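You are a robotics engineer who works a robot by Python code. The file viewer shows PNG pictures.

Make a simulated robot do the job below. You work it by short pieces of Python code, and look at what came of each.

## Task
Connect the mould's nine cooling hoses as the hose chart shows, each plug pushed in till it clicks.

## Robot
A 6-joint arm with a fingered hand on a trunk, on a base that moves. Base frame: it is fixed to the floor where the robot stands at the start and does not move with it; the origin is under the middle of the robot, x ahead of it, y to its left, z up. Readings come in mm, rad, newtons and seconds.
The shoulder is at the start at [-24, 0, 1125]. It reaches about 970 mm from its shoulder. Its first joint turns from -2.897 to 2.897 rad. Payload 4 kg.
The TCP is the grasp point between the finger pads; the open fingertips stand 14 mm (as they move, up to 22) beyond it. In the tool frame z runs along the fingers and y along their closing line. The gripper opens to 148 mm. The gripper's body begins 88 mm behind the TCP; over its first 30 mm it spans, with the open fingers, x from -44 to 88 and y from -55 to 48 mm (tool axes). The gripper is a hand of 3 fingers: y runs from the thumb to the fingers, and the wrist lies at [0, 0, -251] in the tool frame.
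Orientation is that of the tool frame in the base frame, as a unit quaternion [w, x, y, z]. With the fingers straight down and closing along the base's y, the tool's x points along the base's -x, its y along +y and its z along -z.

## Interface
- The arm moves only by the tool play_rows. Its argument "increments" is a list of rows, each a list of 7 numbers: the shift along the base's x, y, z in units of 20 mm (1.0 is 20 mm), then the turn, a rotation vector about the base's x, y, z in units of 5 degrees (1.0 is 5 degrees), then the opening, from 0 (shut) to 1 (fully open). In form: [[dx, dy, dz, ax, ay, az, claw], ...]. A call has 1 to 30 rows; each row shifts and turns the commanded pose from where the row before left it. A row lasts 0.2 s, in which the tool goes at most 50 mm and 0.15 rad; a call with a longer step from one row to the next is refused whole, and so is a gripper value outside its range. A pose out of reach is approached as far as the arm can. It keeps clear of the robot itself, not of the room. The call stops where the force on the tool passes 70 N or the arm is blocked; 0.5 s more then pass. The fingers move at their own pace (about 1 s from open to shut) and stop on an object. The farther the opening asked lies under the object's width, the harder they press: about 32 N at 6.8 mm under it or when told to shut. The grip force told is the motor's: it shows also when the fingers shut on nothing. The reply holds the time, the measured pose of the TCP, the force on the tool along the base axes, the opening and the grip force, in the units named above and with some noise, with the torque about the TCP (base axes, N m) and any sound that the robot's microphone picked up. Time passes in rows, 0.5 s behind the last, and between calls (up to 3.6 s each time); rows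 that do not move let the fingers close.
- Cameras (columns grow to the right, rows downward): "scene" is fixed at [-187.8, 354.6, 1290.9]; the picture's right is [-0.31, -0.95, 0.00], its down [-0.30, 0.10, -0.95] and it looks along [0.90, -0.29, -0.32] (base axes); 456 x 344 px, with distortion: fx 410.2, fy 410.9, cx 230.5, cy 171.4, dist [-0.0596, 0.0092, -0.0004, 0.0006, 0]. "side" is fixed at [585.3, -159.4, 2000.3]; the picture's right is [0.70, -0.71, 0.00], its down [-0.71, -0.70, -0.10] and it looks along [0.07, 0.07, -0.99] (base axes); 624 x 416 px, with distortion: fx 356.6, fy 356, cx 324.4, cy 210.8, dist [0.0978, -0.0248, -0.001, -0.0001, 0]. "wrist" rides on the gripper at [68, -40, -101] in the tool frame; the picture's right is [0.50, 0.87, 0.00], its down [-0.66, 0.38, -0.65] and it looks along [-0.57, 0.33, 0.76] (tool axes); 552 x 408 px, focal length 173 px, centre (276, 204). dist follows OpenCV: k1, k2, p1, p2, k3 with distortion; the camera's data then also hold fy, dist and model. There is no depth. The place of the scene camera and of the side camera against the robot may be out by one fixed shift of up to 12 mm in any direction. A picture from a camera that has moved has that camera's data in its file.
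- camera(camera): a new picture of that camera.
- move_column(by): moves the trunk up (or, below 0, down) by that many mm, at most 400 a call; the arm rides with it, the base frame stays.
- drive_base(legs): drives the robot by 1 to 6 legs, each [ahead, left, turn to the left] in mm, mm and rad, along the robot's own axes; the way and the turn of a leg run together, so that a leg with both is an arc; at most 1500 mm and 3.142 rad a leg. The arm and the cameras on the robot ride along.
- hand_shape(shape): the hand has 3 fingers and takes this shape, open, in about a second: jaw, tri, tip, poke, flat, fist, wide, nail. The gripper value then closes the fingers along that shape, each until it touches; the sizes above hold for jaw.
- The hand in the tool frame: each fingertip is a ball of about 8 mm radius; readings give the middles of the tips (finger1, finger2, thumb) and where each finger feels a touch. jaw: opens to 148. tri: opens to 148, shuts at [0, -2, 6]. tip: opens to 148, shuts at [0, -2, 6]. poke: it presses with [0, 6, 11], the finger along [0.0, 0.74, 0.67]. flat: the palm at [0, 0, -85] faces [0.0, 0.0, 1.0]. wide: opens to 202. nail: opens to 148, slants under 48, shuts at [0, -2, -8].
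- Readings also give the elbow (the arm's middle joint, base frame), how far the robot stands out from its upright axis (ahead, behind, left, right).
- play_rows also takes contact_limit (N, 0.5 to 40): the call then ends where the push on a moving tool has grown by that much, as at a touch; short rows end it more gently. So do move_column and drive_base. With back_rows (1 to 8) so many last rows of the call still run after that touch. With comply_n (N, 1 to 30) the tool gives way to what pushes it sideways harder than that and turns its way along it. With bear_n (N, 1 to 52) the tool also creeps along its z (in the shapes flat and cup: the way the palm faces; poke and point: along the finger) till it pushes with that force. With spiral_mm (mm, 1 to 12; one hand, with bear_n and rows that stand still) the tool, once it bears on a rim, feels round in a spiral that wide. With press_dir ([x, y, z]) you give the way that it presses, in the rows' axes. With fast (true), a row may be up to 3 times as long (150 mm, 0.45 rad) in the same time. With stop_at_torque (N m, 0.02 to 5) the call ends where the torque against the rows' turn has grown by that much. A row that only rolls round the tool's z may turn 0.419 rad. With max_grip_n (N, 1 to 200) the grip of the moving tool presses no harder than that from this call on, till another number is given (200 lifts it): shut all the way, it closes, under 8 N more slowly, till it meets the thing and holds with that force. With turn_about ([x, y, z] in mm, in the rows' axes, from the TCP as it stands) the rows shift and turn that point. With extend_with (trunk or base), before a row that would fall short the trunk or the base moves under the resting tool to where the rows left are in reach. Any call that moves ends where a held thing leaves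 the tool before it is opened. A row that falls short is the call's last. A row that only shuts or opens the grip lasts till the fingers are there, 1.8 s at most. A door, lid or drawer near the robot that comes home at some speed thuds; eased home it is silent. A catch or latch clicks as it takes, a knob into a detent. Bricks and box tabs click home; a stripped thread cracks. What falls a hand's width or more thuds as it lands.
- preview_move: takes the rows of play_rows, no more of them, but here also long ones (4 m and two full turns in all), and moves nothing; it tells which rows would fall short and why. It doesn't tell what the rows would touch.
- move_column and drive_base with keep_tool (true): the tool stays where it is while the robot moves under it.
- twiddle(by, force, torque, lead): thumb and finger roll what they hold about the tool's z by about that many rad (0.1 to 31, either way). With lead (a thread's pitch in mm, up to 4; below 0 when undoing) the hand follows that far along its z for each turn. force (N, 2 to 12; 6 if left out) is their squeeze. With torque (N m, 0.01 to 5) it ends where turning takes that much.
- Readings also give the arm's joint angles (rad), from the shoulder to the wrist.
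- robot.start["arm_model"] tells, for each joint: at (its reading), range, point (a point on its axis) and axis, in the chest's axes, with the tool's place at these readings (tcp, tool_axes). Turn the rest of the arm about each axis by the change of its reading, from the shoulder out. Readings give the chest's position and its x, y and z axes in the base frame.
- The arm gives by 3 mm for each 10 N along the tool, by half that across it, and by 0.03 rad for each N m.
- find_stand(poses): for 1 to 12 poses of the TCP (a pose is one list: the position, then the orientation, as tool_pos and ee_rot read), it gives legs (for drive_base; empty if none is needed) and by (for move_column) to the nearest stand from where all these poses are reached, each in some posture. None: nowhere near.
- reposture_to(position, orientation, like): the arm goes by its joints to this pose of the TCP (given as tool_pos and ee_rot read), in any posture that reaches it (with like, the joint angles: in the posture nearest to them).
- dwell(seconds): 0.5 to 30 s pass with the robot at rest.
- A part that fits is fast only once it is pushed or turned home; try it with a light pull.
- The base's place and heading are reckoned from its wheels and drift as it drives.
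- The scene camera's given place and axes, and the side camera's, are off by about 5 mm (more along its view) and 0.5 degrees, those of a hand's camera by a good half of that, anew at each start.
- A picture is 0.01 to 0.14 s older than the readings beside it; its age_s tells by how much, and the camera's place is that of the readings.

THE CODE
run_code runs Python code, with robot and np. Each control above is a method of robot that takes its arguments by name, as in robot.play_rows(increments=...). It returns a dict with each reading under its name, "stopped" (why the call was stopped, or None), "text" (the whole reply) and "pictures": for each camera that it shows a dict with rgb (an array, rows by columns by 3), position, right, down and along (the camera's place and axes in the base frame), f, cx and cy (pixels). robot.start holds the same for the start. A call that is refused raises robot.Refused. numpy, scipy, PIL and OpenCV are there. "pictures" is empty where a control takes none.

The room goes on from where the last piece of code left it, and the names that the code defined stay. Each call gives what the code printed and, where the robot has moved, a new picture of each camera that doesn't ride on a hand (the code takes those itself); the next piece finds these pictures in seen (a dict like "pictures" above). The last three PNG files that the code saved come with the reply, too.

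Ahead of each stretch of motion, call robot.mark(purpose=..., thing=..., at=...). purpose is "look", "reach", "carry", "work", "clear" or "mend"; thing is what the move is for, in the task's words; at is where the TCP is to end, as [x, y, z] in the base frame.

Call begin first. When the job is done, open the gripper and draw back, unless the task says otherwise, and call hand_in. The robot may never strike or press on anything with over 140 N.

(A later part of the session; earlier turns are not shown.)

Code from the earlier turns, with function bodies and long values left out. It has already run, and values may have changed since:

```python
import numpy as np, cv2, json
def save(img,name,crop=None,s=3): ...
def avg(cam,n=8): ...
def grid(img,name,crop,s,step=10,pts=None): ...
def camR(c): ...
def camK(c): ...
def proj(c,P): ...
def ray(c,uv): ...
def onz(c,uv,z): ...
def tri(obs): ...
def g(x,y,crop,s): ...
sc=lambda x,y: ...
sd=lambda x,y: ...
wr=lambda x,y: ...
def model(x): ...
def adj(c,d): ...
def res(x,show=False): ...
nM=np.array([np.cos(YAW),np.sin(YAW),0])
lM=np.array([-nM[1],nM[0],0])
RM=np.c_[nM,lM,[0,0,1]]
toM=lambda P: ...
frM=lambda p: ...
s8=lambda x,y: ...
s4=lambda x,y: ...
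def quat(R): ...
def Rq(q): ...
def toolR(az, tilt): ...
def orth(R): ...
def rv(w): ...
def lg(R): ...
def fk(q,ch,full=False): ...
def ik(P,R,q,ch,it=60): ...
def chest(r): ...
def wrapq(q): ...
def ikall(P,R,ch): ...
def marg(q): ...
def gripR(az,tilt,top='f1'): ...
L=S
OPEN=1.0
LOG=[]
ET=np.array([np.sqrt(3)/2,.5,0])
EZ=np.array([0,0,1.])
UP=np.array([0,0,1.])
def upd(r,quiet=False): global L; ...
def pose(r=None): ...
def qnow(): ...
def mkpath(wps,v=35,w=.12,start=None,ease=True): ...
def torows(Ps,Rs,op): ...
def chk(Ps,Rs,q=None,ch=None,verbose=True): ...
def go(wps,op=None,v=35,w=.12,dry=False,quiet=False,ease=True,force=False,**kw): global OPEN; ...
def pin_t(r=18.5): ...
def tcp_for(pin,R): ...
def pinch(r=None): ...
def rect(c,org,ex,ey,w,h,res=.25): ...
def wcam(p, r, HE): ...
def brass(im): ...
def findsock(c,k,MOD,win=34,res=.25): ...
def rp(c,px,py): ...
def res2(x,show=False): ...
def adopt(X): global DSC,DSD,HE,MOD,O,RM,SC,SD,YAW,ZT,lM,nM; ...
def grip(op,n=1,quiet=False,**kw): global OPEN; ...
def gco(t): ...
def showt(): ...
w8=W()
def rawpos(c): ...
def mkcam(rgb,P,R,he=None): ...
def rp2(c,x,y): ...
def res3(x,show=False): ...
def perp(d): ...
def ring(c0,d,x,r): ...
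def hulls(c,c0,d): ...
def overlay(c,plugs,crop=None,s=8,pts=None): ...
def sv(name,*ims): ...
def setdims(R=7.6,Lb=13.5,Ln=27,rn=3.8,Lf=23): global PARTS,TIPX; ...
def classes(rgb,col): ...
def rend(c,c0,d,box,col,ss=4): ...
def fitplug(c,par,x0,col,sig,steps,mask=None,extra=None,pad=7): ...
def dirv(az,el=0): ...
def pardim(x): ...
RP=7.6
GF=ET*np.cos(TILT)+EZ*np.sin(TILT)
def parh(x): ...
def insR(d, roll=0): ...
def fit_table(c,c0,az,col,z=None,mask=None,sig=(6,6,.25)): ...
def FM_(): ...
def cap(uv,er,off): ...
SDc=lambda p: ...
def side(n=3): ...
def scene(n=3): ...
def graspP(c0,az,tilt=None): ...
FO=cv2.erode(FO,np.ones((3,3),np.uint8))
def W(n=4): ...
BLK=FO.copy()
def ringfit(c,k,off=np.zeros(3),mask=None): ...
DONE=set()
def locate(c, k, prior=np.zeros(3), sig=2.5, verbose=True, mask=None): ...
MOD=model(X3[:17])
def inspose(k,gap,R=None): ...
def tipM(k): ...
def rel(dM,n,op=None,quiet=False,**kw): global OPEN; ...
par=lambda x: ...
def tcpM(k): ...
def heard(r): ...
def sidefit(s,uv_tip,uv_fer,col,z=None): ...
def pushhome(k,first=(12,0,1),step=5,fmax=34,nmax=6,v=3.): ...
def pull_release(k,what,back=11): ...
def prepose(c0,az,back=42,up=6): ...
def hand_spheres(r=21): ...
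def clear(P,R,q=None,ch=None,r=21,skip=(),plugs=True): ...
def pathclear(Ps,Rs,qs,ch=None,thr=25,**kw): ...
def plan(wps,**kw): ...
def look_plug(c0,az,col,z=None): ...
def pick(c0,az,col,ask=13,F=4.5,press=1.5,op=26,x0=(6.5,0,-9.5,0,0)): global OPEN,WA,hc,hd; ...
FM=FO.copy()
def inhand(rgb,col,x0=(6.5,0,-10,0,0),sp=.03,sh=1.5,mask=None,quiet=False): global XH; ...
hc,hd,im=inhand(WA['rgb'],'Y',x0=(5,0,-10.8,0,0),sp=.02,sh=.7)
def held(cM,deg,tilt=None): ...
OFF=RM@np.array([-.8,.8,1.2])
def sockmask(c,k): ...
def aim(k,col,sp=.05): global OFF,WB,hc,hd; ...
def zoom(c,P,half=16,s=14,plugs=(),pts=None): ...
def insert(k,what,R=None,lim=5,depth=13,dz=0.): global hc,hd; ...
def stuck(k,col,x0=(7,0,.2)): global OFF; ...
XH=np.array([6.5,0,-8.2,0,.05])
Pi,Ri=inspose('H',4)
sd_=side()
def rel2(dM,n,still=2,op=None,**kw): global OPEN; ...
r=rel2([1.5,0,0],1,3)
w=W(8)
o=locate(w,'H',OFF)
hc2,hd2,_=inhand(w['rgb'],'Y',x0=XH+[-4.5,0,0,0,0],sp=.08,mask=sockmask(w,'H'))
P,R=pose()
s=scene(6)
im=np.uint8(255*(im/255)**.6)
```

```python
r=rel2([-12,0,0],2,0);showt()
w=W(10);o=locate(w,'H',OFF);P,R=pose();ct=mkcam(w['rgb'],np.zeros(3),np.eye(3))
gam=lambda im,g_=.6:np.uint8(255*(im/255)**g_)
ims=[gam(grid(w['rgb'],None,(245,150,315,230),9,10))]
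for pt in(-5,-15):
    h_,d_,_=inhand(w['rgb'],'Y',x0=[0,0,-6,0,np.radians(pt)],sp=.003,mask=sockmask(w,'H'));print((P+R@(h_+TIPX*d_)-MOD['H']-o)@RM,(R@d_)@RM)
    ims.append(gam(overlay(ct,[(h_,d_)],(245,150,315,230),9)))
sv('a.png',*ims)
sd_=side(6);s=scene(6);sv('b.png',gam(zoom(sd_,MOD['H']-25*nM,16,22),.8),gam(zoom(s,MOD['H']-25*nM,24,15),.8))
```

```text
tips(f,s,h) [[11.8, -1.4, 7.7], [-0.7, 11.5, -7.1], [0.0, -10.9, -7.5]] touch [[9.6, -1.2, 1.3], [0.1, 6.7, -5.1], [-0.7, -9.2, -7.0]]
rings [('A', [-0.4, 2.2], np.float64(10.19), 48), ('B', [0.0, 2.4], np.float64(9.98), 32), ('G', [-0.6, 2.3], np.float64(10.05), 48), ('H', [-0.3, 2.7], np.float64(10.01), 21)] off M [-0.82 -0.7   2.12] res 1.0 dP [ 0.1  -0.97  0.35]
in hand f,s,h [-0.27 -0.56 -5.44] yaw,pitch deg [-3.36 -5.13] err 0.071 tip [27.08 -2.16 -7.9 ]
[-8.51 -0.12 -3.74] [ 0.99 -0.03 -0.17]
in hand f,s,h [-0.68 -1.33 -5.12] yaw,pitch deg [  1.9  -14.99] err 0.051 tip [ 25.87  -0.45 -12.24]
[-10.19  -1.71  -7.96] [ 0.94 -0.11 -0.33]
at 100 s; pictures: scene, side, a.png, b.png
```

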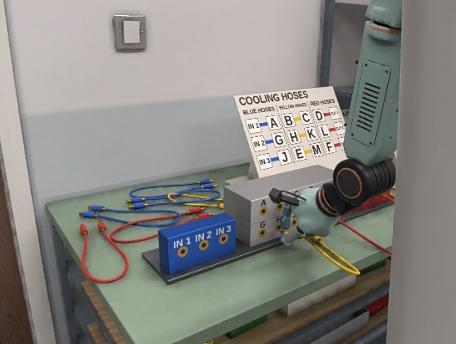

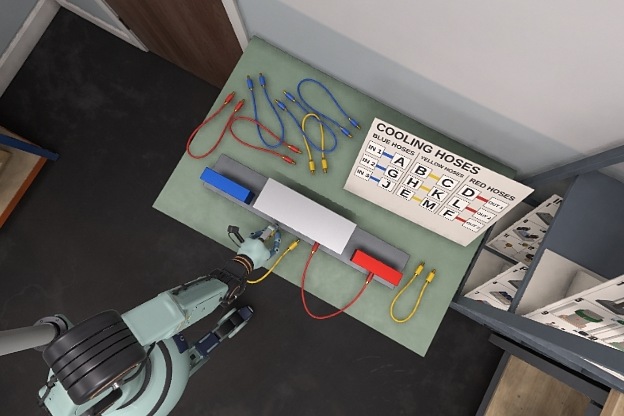

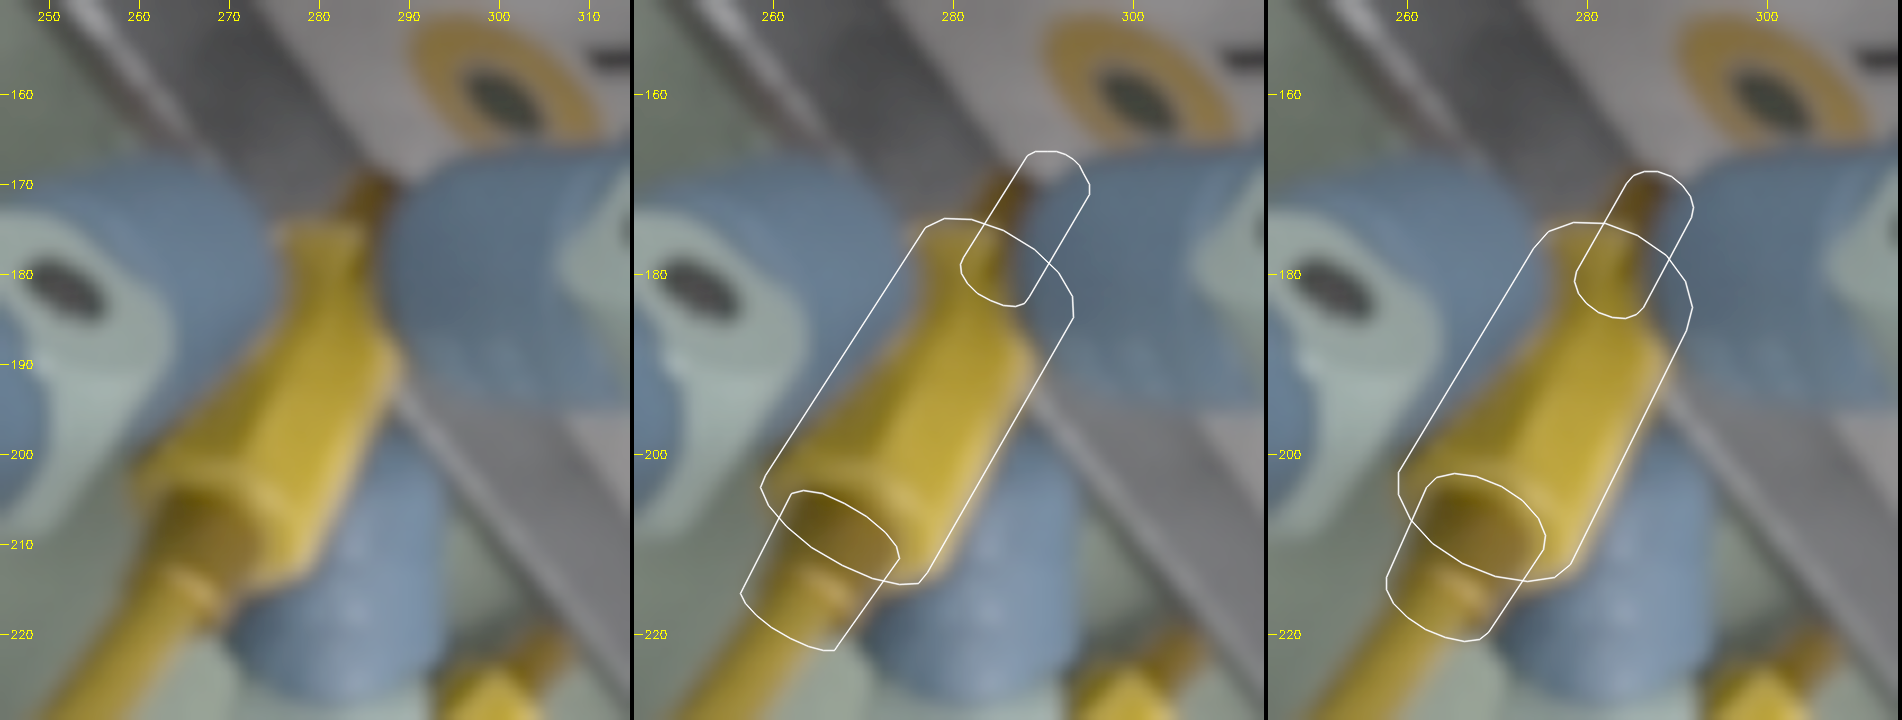

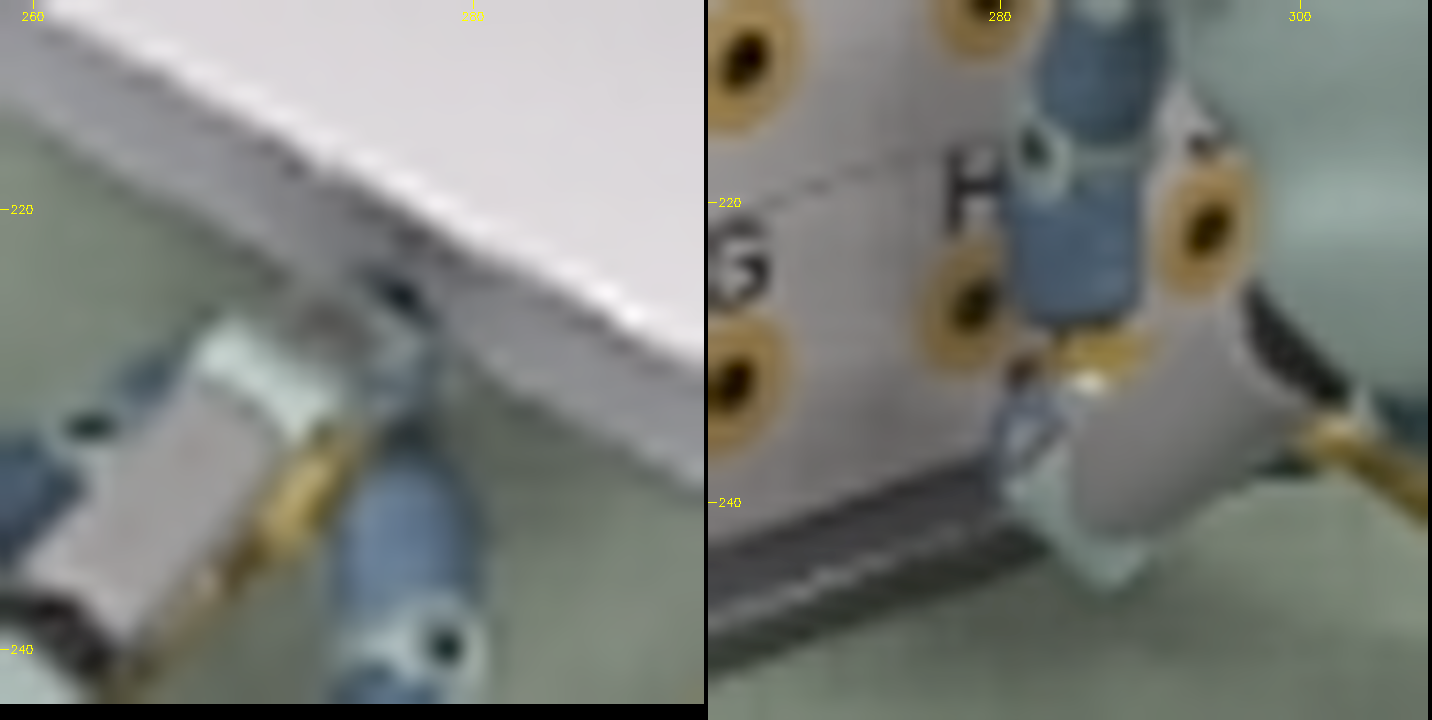

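```python
ZONE=cv2.dilate((FM==0).astype(np.uint8),cv2.getStructuringElement(2,(11,11)));ZONE[199:232,262:300]=0
ZIN=cv2.erode((FO==0).astype(np.uint8),cv2.getStructuringElement(2,(5,5)));ZIN[199:330,262:300]=0
def fmask(rgb,col):
    f=rgb.astype(np.float32);s=f.sum(2)+12;br=(f[...,2]-f[...,0])/s
    fin=(br>.035)&(ZONE>0)
    if col=='B':fin&=br<.3
    fin=cv2.morphologyEx(fin.astype(np.uint8),cv2.MORPH_OPEN,np.ones((3,3),np.uint8))
    fin=cv2.dilate(fin|ZIN,cv2.getStructuringElement(2,(5,5)))
    return (1-fin).astype(np.float32)
def inhand(rgb,col,x0=(6.5,0,-10,0,0),sp=.25,sh=3,mask=None,quiet=False,touch='L',starts=(0,-.17,.17)):
    global XH
    c=mkcam(rgb,np.zeros(3),np.eye(3));T_=(L.get('touch') if isinstance(touch,str) else touch) or [None]*3
    t=[gco(t) if isinstance(t,(list,tuple,np.ndarray)) else None for t in T_]
    def ex(x):
        o=[0.]
        if t[1] is not None and t[2] is not None:
            m=(t[1]+t[2])/2;o.append((x[1]+(m[0]-x[0])*x[3]-m[1])/.35)
        if t[0] is not None:o.append((x[2]+(t[0][0]-x[0])*x[4]+(RP-.3)/np.cos(x[4])-t[0][2])/.6)
        return np.array(o)
    M=fmask(rgb,col)*(1 if mask is None else mask);out=[]
    for dp in (starts if sp>.06 else (0,)):
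        xs=np.array(x0,float)+[0,0,0,-.7*dp,dp]
        x,e=fitplug(c,parh,xs,col,[5,3,sh,.25,sp],[.3,.3,.3,.015,.015],M,ex);out.append((e+(ex(x)**2).sum()*.0005,x))
    out.sort(key=lambda o:o[0]);e,x=out[0];XH=x;c0,d=parh(x)
    if not quiet:print('in hand f,s,h',x[:3],'yaw,pitch',np.degrees(x[3:]),'tip',gco(c0+TIPX*d),'alts',[(round(o[0],3),round(float(np.degrees(o[1][4])),1)) for o in out],'touch res',ex(x)[1:])
    return c0,d,gam(overlay(c,[(c0,d)],(240,140,325,230),6),.75)
ims=[]
ims.append(inhand(w8['rgb'],'R',touch=LOG[9]['touch'])[2])
ims.append(inhand(WA['rgb'],'Y',touch=[None,[-11,2.9,5.2],[-1.9,-9.2,5]])[2])
ims.append(inhand(WB['rgb'],'Y',x0=(4,0,-7,0,0),touch=[[9,3.5,9.6],[-10,2.5,5.2],[-1.6,-9.6,5.2]],mask=sockmask(WB,'H'))[2])
hc,hd,im=inhand(w['rgb'],'Y',x0=(0,-1,-5,0,-.25),mask=sockmask(w,'H'));ims.append(im)
sv('a.png',*ims)
OFF=o;Pi,Ri=inspose('H',9);plan([(Pi,Ri),(Pi+25*nM,Ri)],r=14,v=8,w=.07);print(np.degrees(np.arccos(-Ri[2,2])))
```

```text
in hand f,s,h [  3.84  -0.29 -11.82] yaw,pitch [-0.84 -3.3 ] tip [ 31.29  -0.69 -13.4 ] alts [(np.float64(0.072), -3.3), (np.float64(0.073), -3.7), (np.float64(0.075), -4.0)] touch res [-0.88 -1.96]
in hand f,s,h [  5.12  -0.18 -10.64] yaw,pitch [-0.76  2.58] tip [32.59 -0.55 -9.4 ] alts [(np.float64(0.02), 2.6), (np.float64(0.021), 1.7), (np.float64(0.022), 1.0)] touch res [-1.72]
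in hand f,s,h [ 3.65 -0.35 -6.12] yaw,pitch [ 0.1  -1.57] tip [31.14 -0.3  -6.87] alts [(np.float64(0.014), -1.6), (np.float64(0.015), 5.5), (np.float64(0.016), -4.0)] touch res [-0.51 -0.38]
in hand f,s,h [-0.89 -1.8  -4.56] yaw,pitch [  1.99 -14.97] tip [ 25.66  -0.87 -11.66] alts [(np.float64(0.016), -15.0), (np.float64(0.017), -15.8), (np.float64(0.017), -16.0)] touch res [-1.49 -1.7 ]
rows 10 ikerr 0.0001 margin 0.20 maxstep 0.11 minJ6 0.61 qend [ 0.21  0.69  2.3  -0.54 -1.13  1.08]
clear {'mould': (-6.8, 'sph0', 'row10'), 'plate': (14.1, 'sph12', 'row10'), 'table': (19.9, 'sph23', 'row6')}
64.97460051217621
at 100 s; pictures: none, as the robot has not moved
```

```python
def aim(k,col,sp=.25,x0=None):
    global OFF,hc,hd,WB
    WB=W(8);OFF=locate(WB,k,OFF);hc,hd,_=inhand(WB['rgb'],col,x0=XH if x0 is None else x0,sp=sp,mask=sockmask(WB,k));P,R=pose()
    print('tip',tipM(k),'axis',(R@hd)@RM)
    s=scene();sd_=side();pl=[(P+R@hc-OFF,R@hd)]
    return [gam(overlay(WB,[(P+R@hc,R@hd)],(245,135,330,225),7,proj(WB,[MOD[k]+OFF])),.7),gam(zoom(s,MOD[k]-12*nM,14,18,plugs=pl,pts=proj(s,[MOD[k]])),.8),gam(zoom(sd_,MOD[k]-30*nM,14,18,plugs=pl),.8)]
Pi,Ri=inspose('H',10)
r=go([(Pi,Ri)],v=8,w=.08,quiet=True);showt()
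sv('a.png',*aim('H','Y'))
```

```text
tips(f,s,h) [[13.6, -0.2, 7.4], [-0.4, 11.6, -8.4], [-0.5, -12.1, -9.1]] touch [[11.4, -0.3, 0.7], [-0.7, 6.0, -6.3], [0.5, -6.8, -6.9]]
rings [('A', [-1.6, 1.6], np.float64(10.35), 48), ('B', [-2.2, 1.7], np.float64(10.19), 47), ('G', [-1.8, 0.9], np.float64(10.17), 48), ('H', [-2.2, 1.0], np.float64(10.07), 22)] off M [-2.29 -1.36  2.02] res 0.7 dP [ 1.93 -1.08  1.16]
in hand f,s,h [ 0.17 -0.49 -4.35] yaw,pitch [ -0.38 -16.29] tip [ 26.57  -0.66 -12.07] alts [(np.float64(0.01), -16.3), (np.float64(0.01), -17.6), (np.float64(0.01), -18.0)] touch res [-0.16 -1.13]
tip [-9.6  -1.21  0.75] axis [ 1.    0.04 -0.03]
at 109 s; pictures: scene, side, a.png
```

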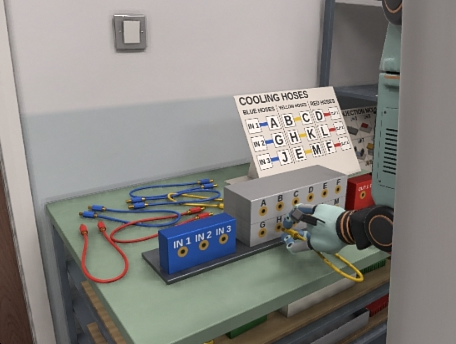

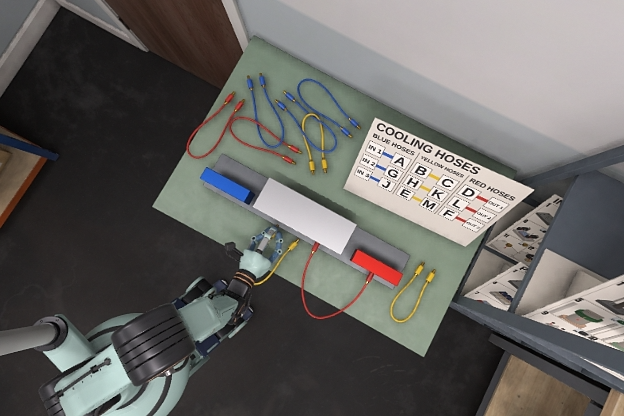

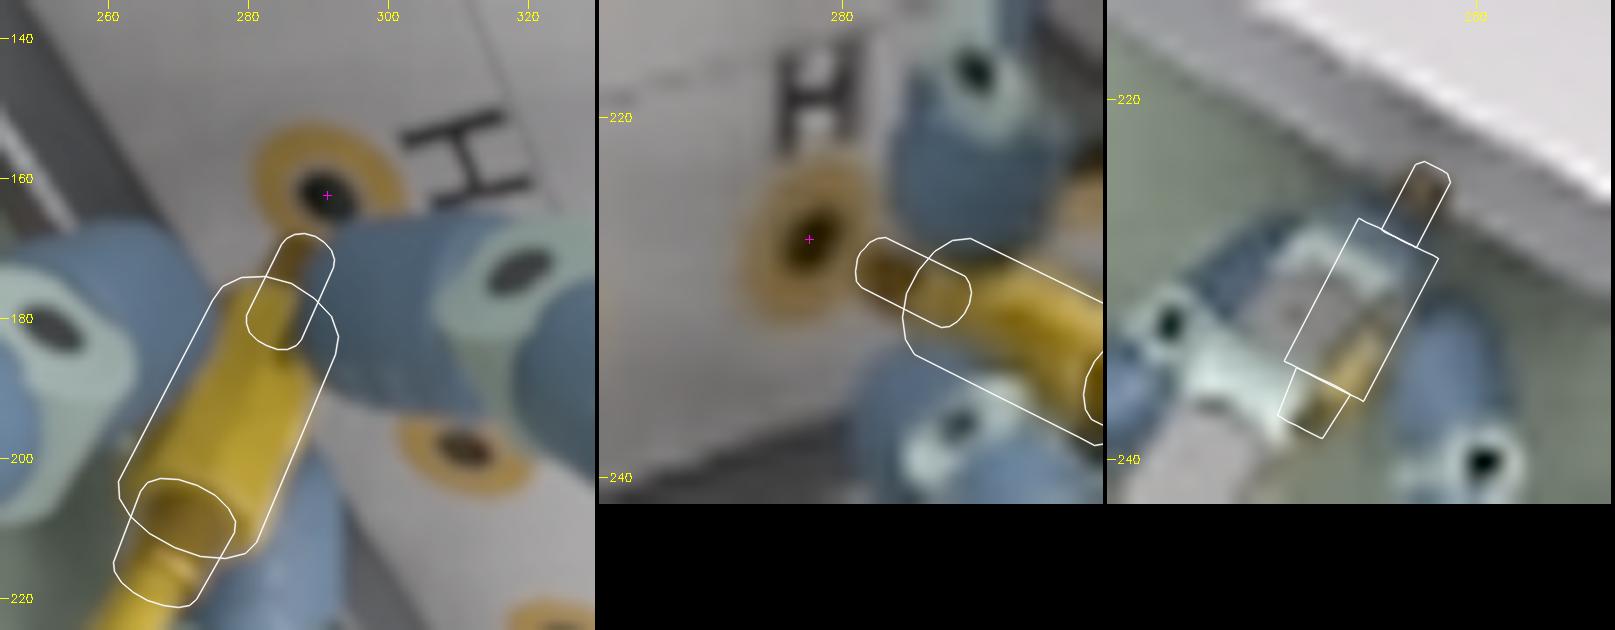

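```python
import time
def insert(k,what,R=None,lim=3.5,depth=12,dz=0.,dl=0.,v=2.2):
    R=pose()[1] if R is None else R
    S_=MOD[k]+OFF+dz*UP+dl*lM;tip=hc+TIPX*hd;a=-(hc@GF+.7)/(hd@GF);pin=hc+a*hd;Lp=TIPX-a
    byt=lambda d:S_+d*nM-R@tip
    byp=lambda d:S_+(d-Lp)*nM-R@pin
    wps=[(byt(-2.),R),(byt(1.5),R),(byp(3.5),R),(byp(depth),R)]
    robot.mark(purpose='work',thing=what+', plug into '+k,at=list(map(float,wps[-1][0])))
    P0,R0=pose()
    if np.linalg.norm(P0-wps[0][0])>11 or np.linalg.norm(lg(R@R0.T))>.08:go([(byt(-5),R)],v=6,w=.06,ease=False,quiet=True)
    r=go(wps,v=v,w=.04,ease=False,contact_limit=lim,quiet=True)
    P,R2=pose();pm=(P+R2@pin-S_)@RM;print('depth %.1f'%(pm[0]+Lp),'pinch off axis',pm[1:].round(1),'F',FM_().round(1),heard(r),r['gripper_force'],'t',r['time']);showt()
    w=W(3);o=locate(w,k,OFF,verbose=False);print('depth by picture %.1f'%(pm[0]+Lp-(o-OFF)@nM),((o-OFF)@RM).round(1))
    return gam(overlay(w,[(P+R2@hc,R2@hd)],(245,135,330,225),7,proj(w,[MOD[k]+o])),.7),pm[0]+Lp-(o-OFF)@nM,bool(heard(r))
im,dep,snap=insert('H','yellow hose',dz=.5);sv('a.png',im)
```

```text
STOPPED stopped in row 10: the force on the tool changed by as much as was asked; the commanded pose now lies on the row's line, as far along as the tool got
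depth 6.6 pinch off axis [ 1.9 -0.5] F [-2.  -1.7  0.7] [] 8.7 t 111.5
tips(f,s,h) [[12.1, -1.3, 6.9], [-0.4, 11.6, -8.4], [-0.5, -12.1, -9.1]] touch [[10.3, -0.6, 1.7], [-0.6, 6.6, -6.8], [-0.3, -7.5, -6.5]]
depth by picture 5.2 [ 1.4  1.3 -1.1]
at 111 s; pictures: scene, side, a.png
```

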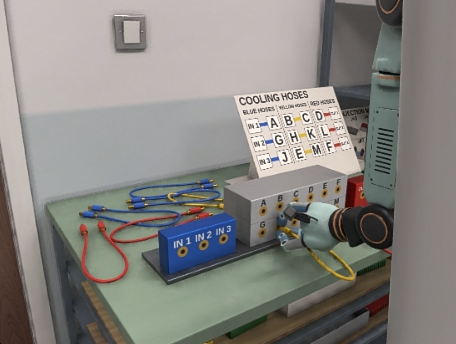

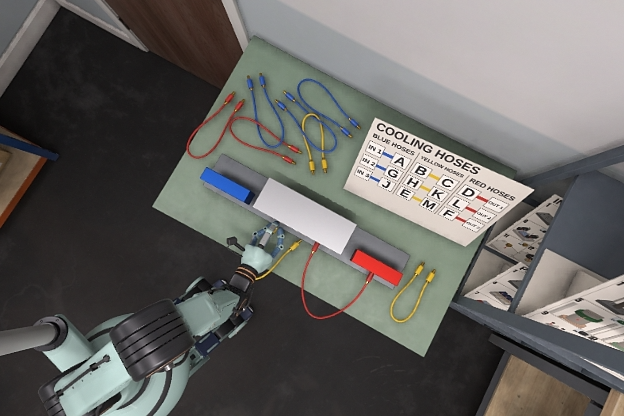

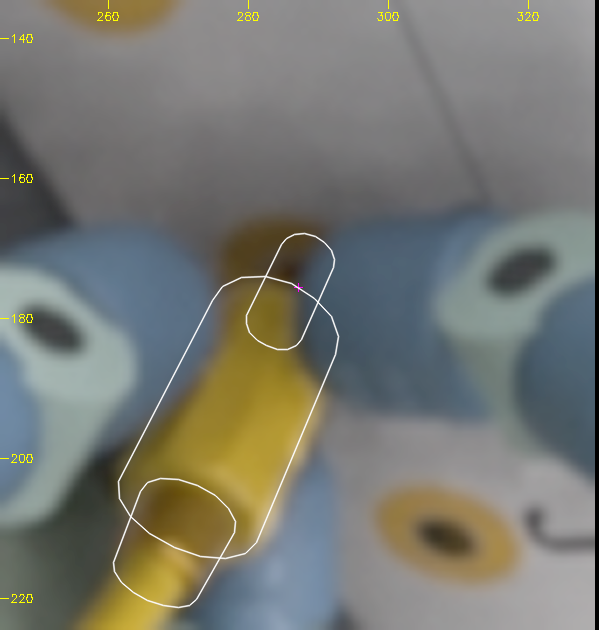

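```python
r=rel([8,-1.2,.3],3,op=8/148,max_grip_n=14,quiet=True);print(tcpM('H'),FM_(),heard(r),r['gripper_force']);showt()
w=W(3);o=locate(w,'H',OFF,verbose=False);P,R=pose()
sv('a.png',gam(overlay(w,[(P+R@hc,R@hd)],(245,135,330,235),7,proj(w,[MOD['H']+o])),.7))
```

```text
[-19.16   1.77   5.42] [-6.69 -1.92 -0.2 ] [] 14.3
tips(f,s,h) [[11.0, -0.4, 6.9], [-2.0, 10.9, -9.3], [-0.5, -12.1, -9.1]] touch [[9.6, 0.1, 1.5], [-0.1, 7.1, -7.9], [0.2, -7.8, -6.8]]
at 113 s; pictures: scene, side, a.png
```

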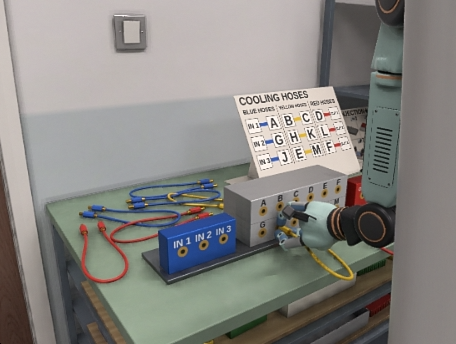

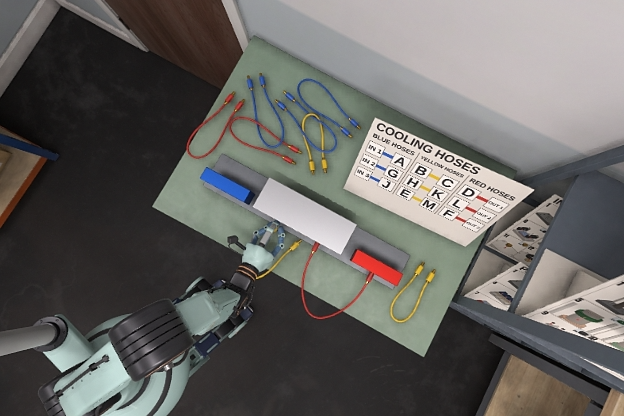

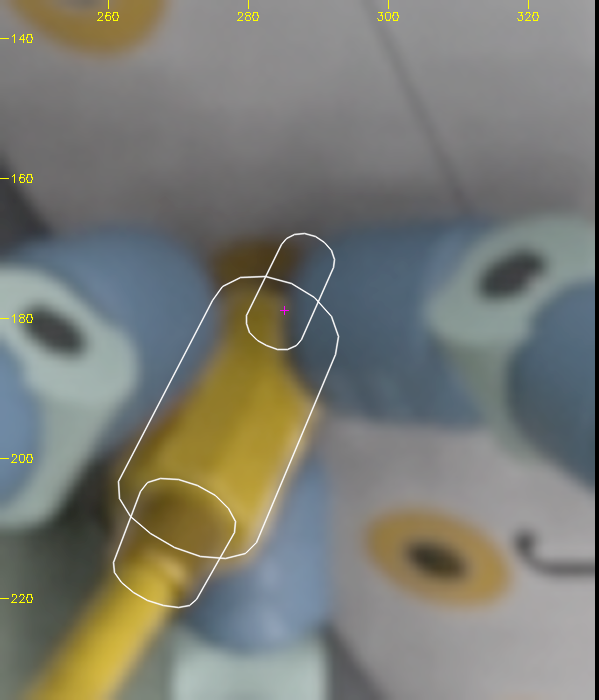

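```python
r=rel([9,-1.2,0],3,quiet=True);print(tcpM('H'),FM_(),heard(r),r['gripper_force']);showt()
w=W(3);o=locate(w,'H',OFF,verbose=False);P,R=pose()
sv('a.png',gam(overlay(w,[(P+R@hc,R@hd)],(245,135,330,235),7,proj(w,[MOD['H']+o])),.7))
```

```text
[-13.54   1.4    5.22] [-18.15  -1.23   2.8 ] [] 13.7
tips(f,s,h) [[9.5, -0.3, 6.8], [-3.0, 10.4, -10.1], [-0.5, -12.1, -9.1]] touch [[9.4, 0.7, 2.3], [-1.5, 6.0, -8.4], [-1.7, -6.9, -7.4]]
at 114 s; pictures: scene, side, a.png
```

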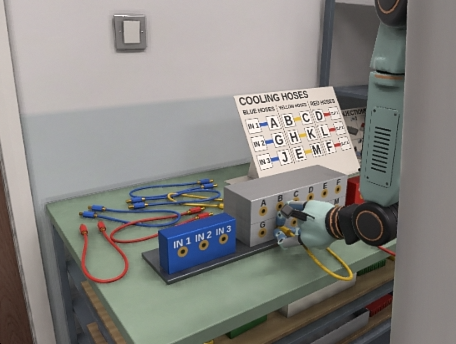

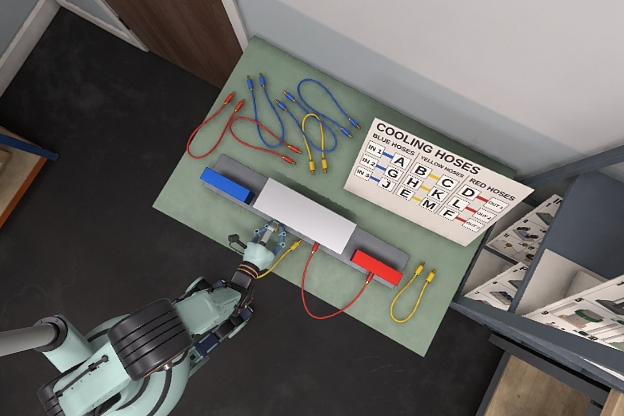

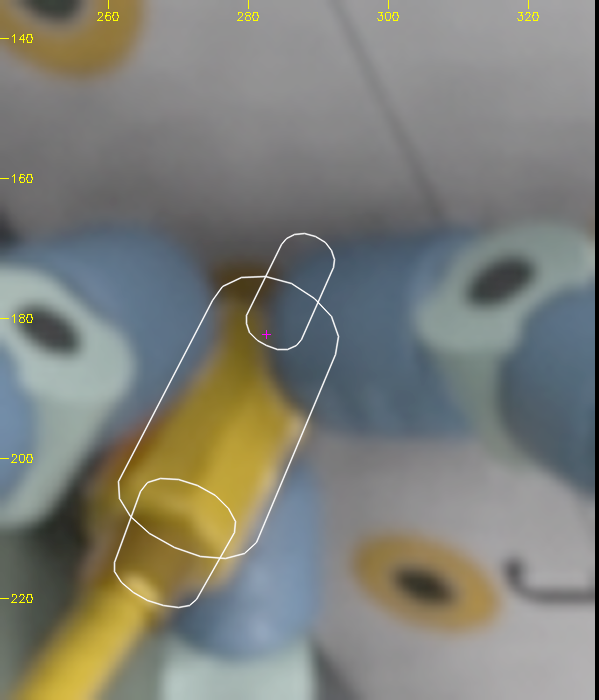

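```python
def shoulder(k,depth,relax=True,dz=0.):
    global OFF,OPEN
    F=FM_()
    if relax and F[0]<-4:rel([F[0]*.42,0,0],2,quiet=True)
    P,R=pose();tp=R@(-6*ET+5.5*EZ)
    tgt=MOD[k]+OFF+nM*(depth-41.2-6.8)+UP*(-1.3+dz)-tp
    d=(tgt-P);d1=d*.15-(d*.15@UP)*UP
    rows=[np.r_[d1/20,0,0,0,21/148],np.r_[0,0,0,0,0,0,21/148]]+[np.r_[(d-d1)/3/20,0,0,0,21/148]]*3
    OPEN=21/148;r=upd(robot.play_rows(increments=[list(map(float,x)) for x in rows]),True)
    w=W(3);o=locate(w,k,OFF,verbose=False,mask=FO*BLK);err=(tgt+o-OFF-pose()[0])@RM;OFF=o
    im=gam(overlay(w,[(MOD[k]+o+nM*(depth-TIPX),nM)],(245,135,330,225),6),.7);print('shoulder err',err.round(1),FM_().round(1))
    r=rel2([0,err[1],err[2]],1,3,op=4/148,max_grip_n=5);print('closed',FM_().round(1),r['gripper_force'],r['grip_width']);showt()
    return im
OFF=o
robot.mark(purpose='work',thing='yellow hose, push plug home in H',at=list(map(float,pose()[0]-18*nM)))
im=shoulder('H',11)
ok=pushhome('H',(11,0,1));showt()
w=W(3);sv('a.png',im,gam(overlay(w,[],(245,135,330,225),6),.7))
```

```text
shoulder err [-1.3  1.9  0.4] [ 1.2  0.7 -0.8]
closed [-1.5 -0.2  0.3] 3.5 12.0
tips(f,s,h) [[12.3, -0.9, 6.2], [0.2, 12.2, -9.9], [0.3, -11.9, -9.3]] touch [[10.1, 0.4, -1.3], [3.4, 8.1, -9.0], [4.9, -6.6, -8.7]]
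0 tcp [-27.9   0.3   7.2] F [-5.9  0.4 -0.7] grip 5.2 12.7 [] 
1 tcp [-24.8   0.    7.8] F [-8.2  0.4 -0.2] grip 5.1 13.5 [] 
2 tcp [-18.5   1.2   7.2] F [-8.  -1.1  0.5] grip 5.3 15.0 [] 
3 tcp [-14.1   0.6   8.1] F [-10.3  -0.8  -0.6] grip 4.5 14.7 [] 
4 tcp [-11.8   0.1   7.4] F [-16.7  -0.3   1.7] grip 5.2 14.0 [] 
5 tcp [-10.7   0.4   9.5] F [-23.2   0.    3.9] grip 5.2 13.8 [] 
tips(f,s,h) [[5.0, -0.6, 4.5], [-3.3, 14.2, -12.8], [0.6, -12.3, -9.3]] touch [[8.8, 1.8, 1.2], [1.3, 10.9, -12.3], [2.9, -10.9, -10.8]]
at 122 s; pictures: scene, side, a.png
```

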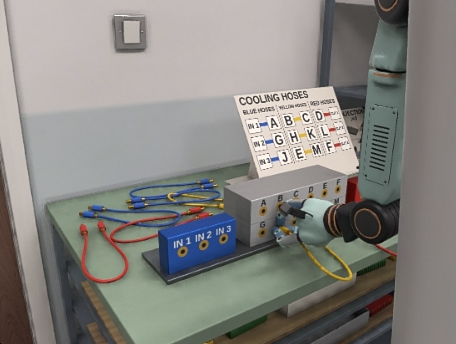

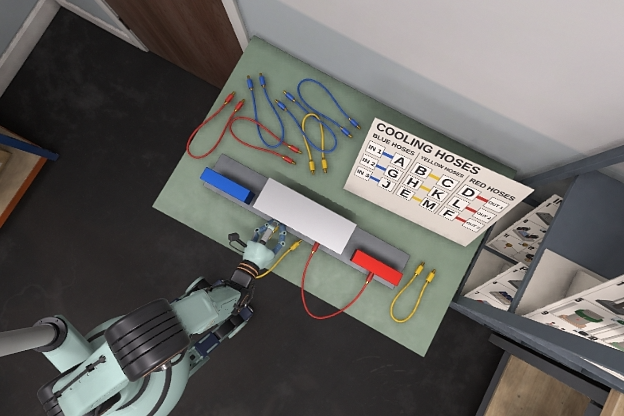

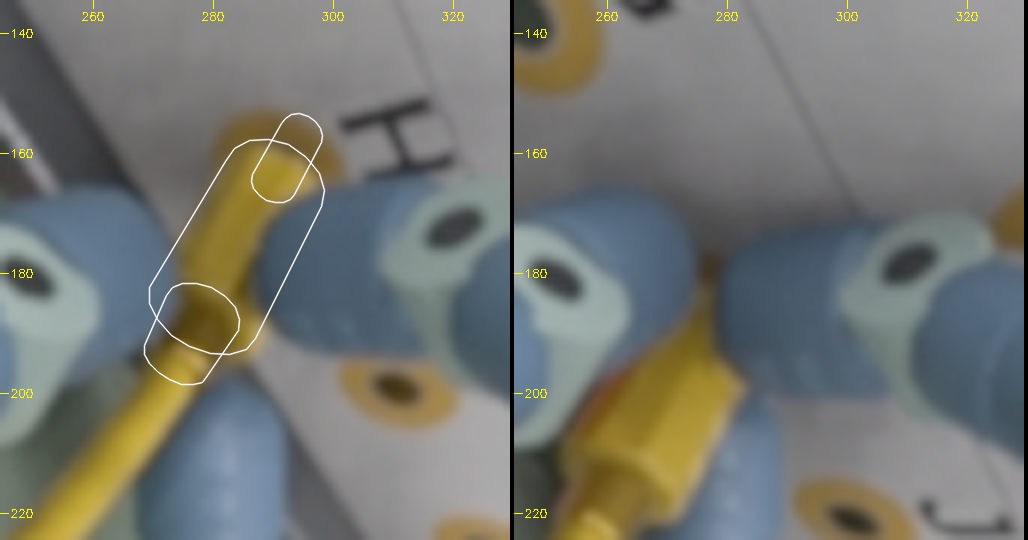

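```python
def pushhome(k,first=(12,0,1),step=5,fmax=30,nmax=6,v=3.):
    d=np.array(first,float)
    for i in range(nmax):
        r=rel(d,max(2,int(np.ceil(np.linalg.norm(d)/v))),quiet=True);F=FM_()
        print(i,'tcp',tcpM(k).round(1),'F',F.round(1),'grip',r['gripper_force'],r['grip_width'],heard(r),r['stopped'] or '')
        if heard(r):return True
        if r['stopped'] or tcpM(k)[0]>-24.5:return False
        d=np.array([step if F[0]>-fmax+8 else (0 if F[0]<-fmax else 2),np.clip(.45*F[1],-3,3),np.clip(.45*F[2],-3,4)])
    return False
robot.mark(purpose='mend',thing='yellow hose, push plug home in H',at=list(map(float,pose()[0]-20*nM)))
im=shoulder('H',6.5)
w=W(3);sv('a.png',im,gam(overlay(w,[],(245,135,330,225),6),.7))
if L['grip_width']<10:
    r=grip(0,1,quiet=True,max_grip_n=9)
    ok=pushhome('H',(13,0,1));showt()
    w=W(3);sv('b.png',gam(overlay(w,[],(245,135,330,225),6),.7))
```

```text
shoulder err [-3.1 -0.1  1.4] [ 0.5 -1.   0. ]
closed [ 0.5 -0.2 -0. ] 3.2 9.9
tips(f,s,h) [[10.7, -0.3, 5.7], [-0.3, 12.1, -9.3], [0.4, -9.3, -7.2]] touch [[11.3, 1.0, -0.7], [0.5, 4.7, -7.5], [2.1, -3.2, -7.3]]
0 tcp [-34.4   1.    8.4] F [-14.6  -0.3   1.6] grip 8.9 10.9 ['heard: snap'] 
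tips(f,s,h) [[6.6, 0.7, 3.8], [-1.5, 10.7, -8.9], [0.7, -9.9, -7.3]] touch [[11.3, 0.7, -2.4], [-0.0, 5.5, -9.1], [1.3, -5.1, -7.2]]
at 128 s; pictures: scene, side, a.png, b.png
```

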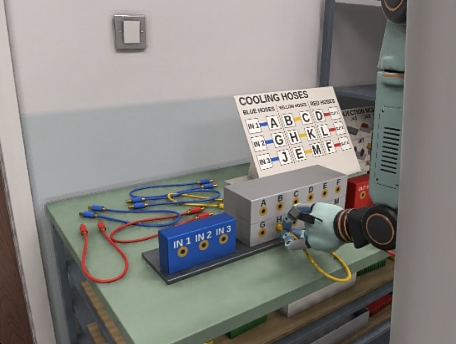

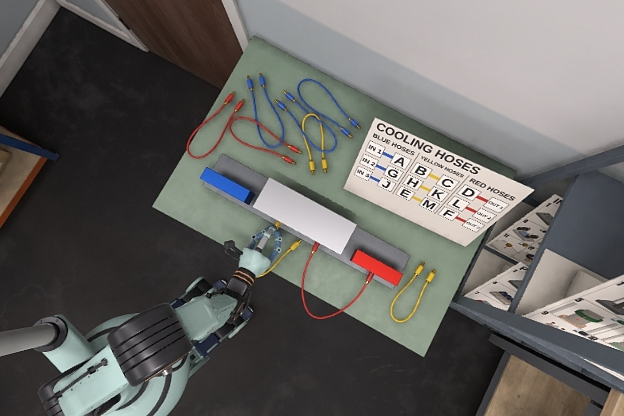

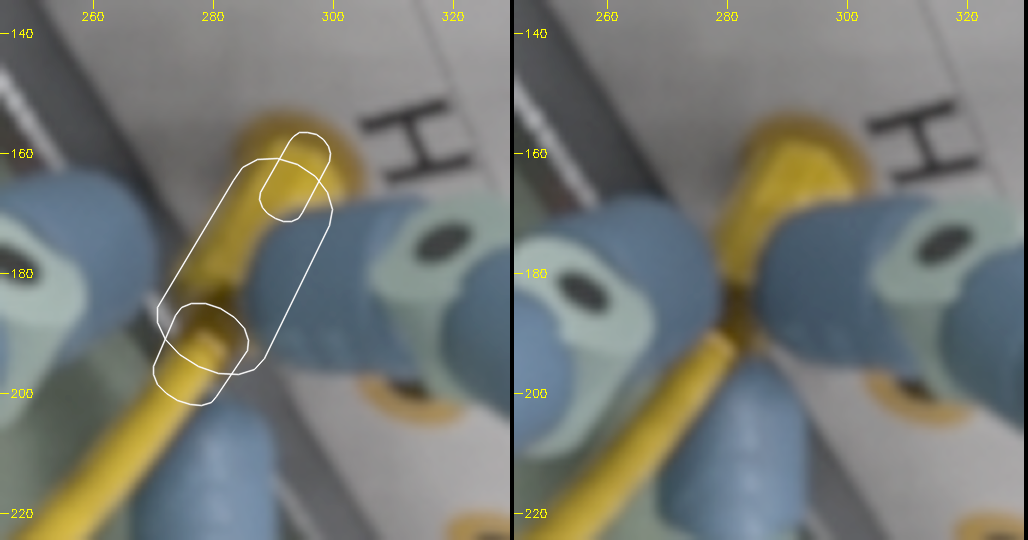

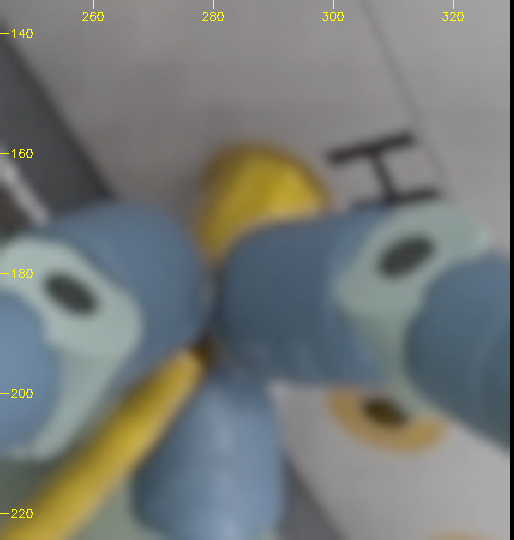

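```python
DONE.add('H')
im0=pull_release('H','yellow hose',13)
s=side();sv('a.png',im0,grid(s['rgb'],None,(260,215,330,300),7))
```

```text
pull [-37.6   0.6   9.3] [ 4.  -0.1  0.7] []
at 130 s; pictures: scene, side, a.png
```

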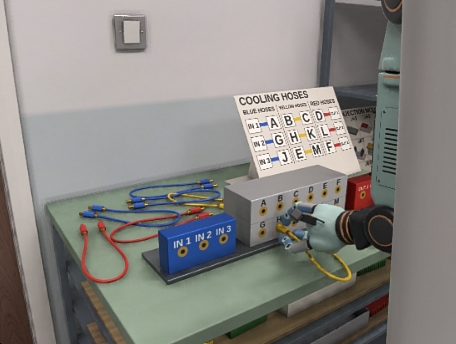

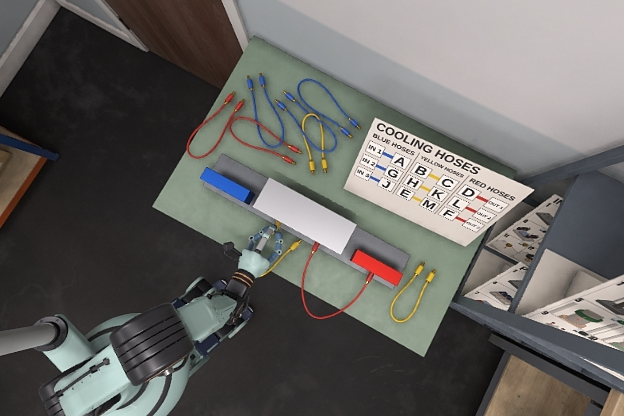

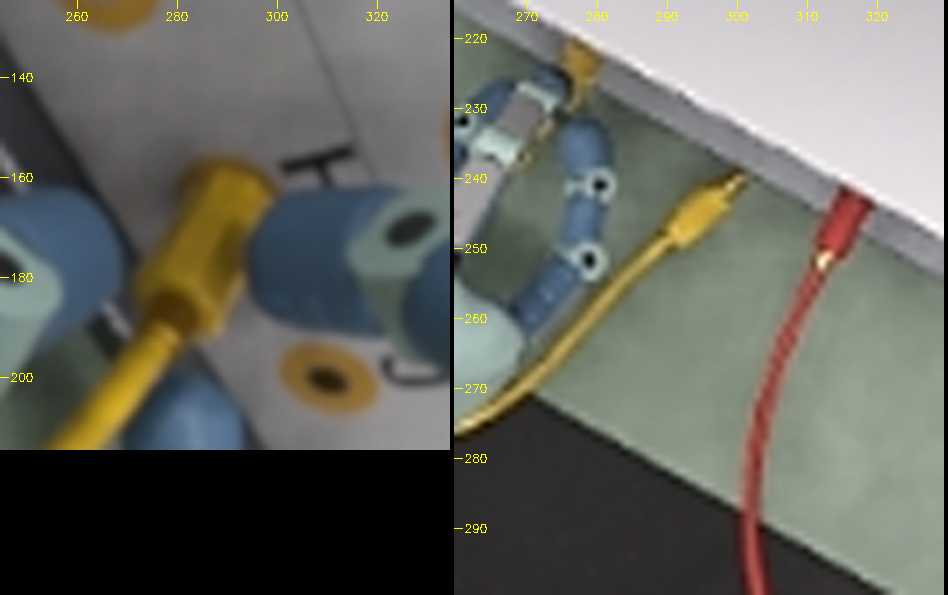

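```python
FC=8.0
c1,az=sidefit(s,(301,239.5),(290.3,249),'Y')
Pp,Rg=prepose(c1,az);P,R=pose();Pg,_=graspP(c1,az)
wps=[(P-14*nM+32*UP,R),(Pp+22*UP,Rg),(Pp,Rg)]
plan(wps+[(Pg,Rg)])
robot.mark(purpose='reach',thing='yellow hose, second plug',at=list(map(float,Pg)))
r=go(wps,op=26/148,v=28,quiet=True)
c1,az,im,w=look_plug(c1,az,'Y');sv('a.png',im)
```

```text
side fit M [-42.61  -8.09   7.6 ] dir -18.8 err 0.08
rows 9 ikerr 0.0000 margin 0.11 maxstep 0.12 minJ6 0.70 qend [ 0.21  0.6   2.3  -0.21 -0.77  1.11]
clear {'mould': (16.8, 'sph0', 'row0'), 'plate': (20.6, 'sph0', 'row9'), 'table': (-1.4, 'sph11', 'row9'), 'plugH': (2.3, 'sph20', 'row0')}
wrist fit M [-41.79  -8.62   7.6 ] dir -20.9 moved [ 0.8 -0.5  0. ] err 0.023 dP [ 0.34 -0.99  1.81]
at 132 s; pictures: scene, side, a.png
```

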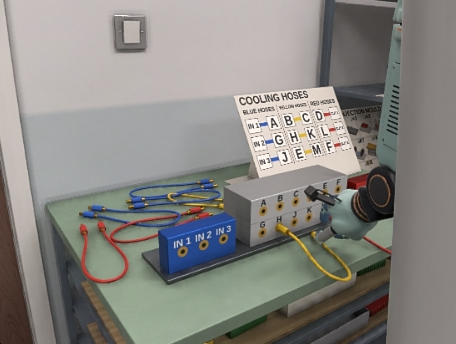

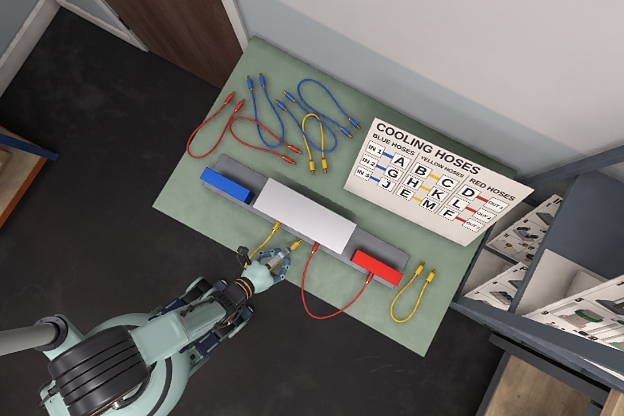

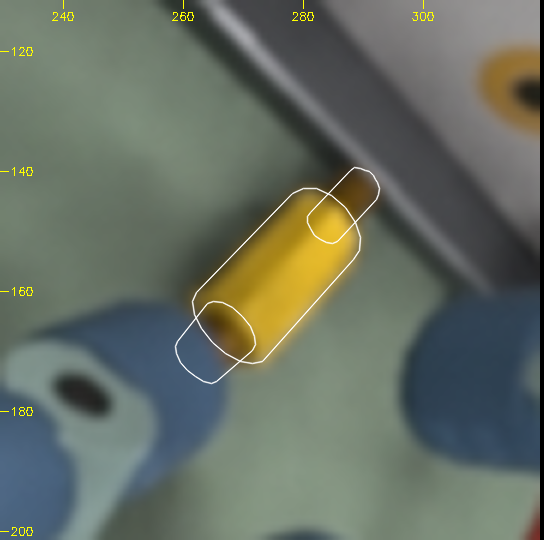

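```python
def pick(c0,az,col,ask=7,F=4.5,press=1.5,op=26):
    global hc,hd,WA,OPEN,BIAS,XH
    Pg,Rg=graspP(c0,az)
    r=go([(Pg-5*Rg[:,2]+9*UP,Rg)],op=op/148,v=14,quiet=True)
    r=go([(Pg+2*UP,Rg),(Pg-8*UP,Rg)],v=4,ease=False,contact_limit=5,quiet=True)
    print('down: TCP-Pg',((pose()[0]-Pg)@RM).round(1),'F',FM_().round(1));showt()
    OPEN=ask/148
    rows=[[0,0,-press/20,0,0,0,OPEN]]+[[0,0,0,0,0,0,OPEN]]*5
    r=upd(robot.play_rows(increments=rows,max_grip_n=F),True);print('grip',r['gripper_force'],r['grip_width'],FM_().round(1),r['stopped']);showt()
    WA=W(6);_,_,im=inhand(WA['rgb'],col,x0=(FC,0,-10.5,0,0));xf=XH.copy()
    hc,hd,im=inhand(WA['rgb'],col,x0=(FC,0,-10.5,0,0),sp=.008);BIAS=xf-XH
    return im
im0=pick(c1,az,'Y')
Pi,Ri=inspose('K',15)
robot.mark(purpose='carry',thing='yellow hose, second plug to K',at=list(map(float,Pi)))
P,R=pose()
r=go([(P+14*UP-3*nM,R),(Pi,Ri)],v=14,w=.09,quiet=True);showt();print(r['gripper_force'])
sv('a.png',im0,*aim('K','Y'))
```

```text
STOPPED stopped in row 5: the force on the tool changed by as much as was asked; the commanded pose now lies on the row's line, as far along as the tool got
down: TCP-Pg [0.4 1.2 1.8] F [ 0.5 -1.   2.3]
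tips(f,s,h) [[17.7, 0.7, 12.5], [-2.3, 17.7, -11.7], [-2.7, -17.9, -10.8]] touch [None, None, [1.2, -16.8, -20.6]]
grip 2.7 13.0 [-1.2  0.2  0.8] None
tips(f,s,h) [[8.9, -0.4, 5.6], [-0.4, 16.0, -8.5], [0.3, -12.4, -9.6]] touch [None, [0.4, 10.2, -10.4], [1.6, -6.3, -10.9]]
in hand f,s,h [  7.27   1.53 -11.15] yaw,pitch [-0.55  1.76] tip [ 34.76   1.26 -10.3 ] alts [(np.float64(0.018), 1.8), (np.float64(0.019), 1.0), (np.float64(0.019), 0.7)] touch res [-1.11]
in hand f,s,h [  7.82   1.76 -11.48] yaw,pitch [ 0.6  -0.02] tip [ 35.31   2.04 -11.49] alts [(np.float64(0.017), -0.0)] touch res [-0.82]
tips(f,s,h) [[10.7, -0.2, 5.1], [-0.2, 15.3, -11.6], [0.5, -11.5, -8.6]] touch [None, [-0.7, 9.5, -12.3], [-0.4, -5.8, -10.3]]
3.5
rings [('C', [-0.3, 1.0], np.float64(10.27), 48), ('D', [-0.6, 1.0], np.float64(10.13), 48), ('J', [-0.5, 0.6], np.float64(10.13), 48), ('K', [-0.6, 0.7], np.float64(10.06), 35)] off M [-1.94 -0.21  1.32] res 0.6 dP [ 1.65 -1.52  1.72]
in hand f,s,h [  7.74   2.29 -11.64] yaw,pitch [2.86 7.33] tip [34.98  3.65 -8.13] alts [(np.float64(0.013), 7.3), (np.float64(0.013), 3.8), (np.float64(0.014), 5.4)] touch res [0.03]
tip [-15.89  -4.6    2.28] axis [ 0.99 -0.04  0.12]
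at 138 s; pictures: scene, side
```

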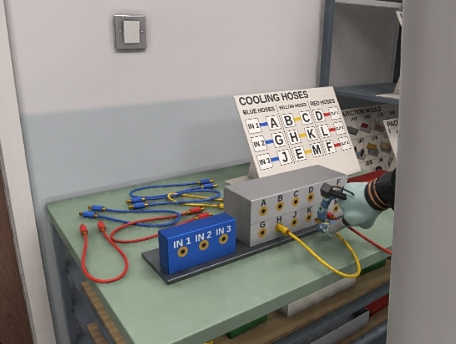

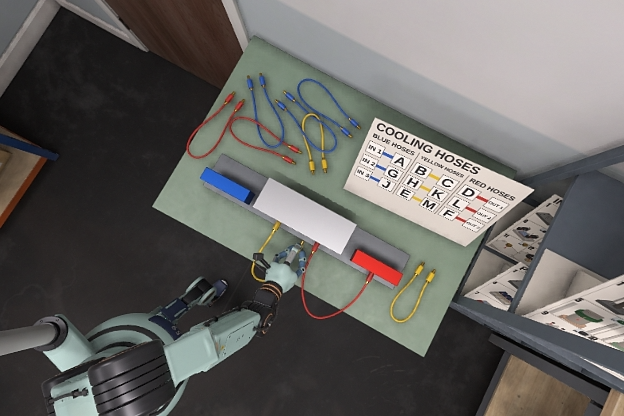

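```python
ims=aim('K','Y');sv('a.png',*ims);sv('b.png',im0)
```

```text
rings [('C', [-0.2, 1.3], np.float64(10.21), 48), ('D', [-0.2, 1.4], np.float64(10.07), 48), ('J', [-0.4, 1.2], np.float64(10.07), 48), ('K', [-0.2, 1.3], np.float64(10.0), 34)] off M [-1.98 -0.2   1.35] res 0.7 dP [ 1.65 -1.52  1.72]
in hand f,s,h [  7.85   2.23 -11.42] yaw,pitch [4.31 5.05] tip [35.17  4.29 -9.  ] alts [(np.float64(0.012), 5.0), (np.float64(0.013), 5.0), (np.float64(0.013), 6.4)] touch res [-0.75]
tip [-15.66  -5.26   1.37] axis [ 0.99 -0.07  0.08]
at 138 s; pictures: a.png, b.png
```

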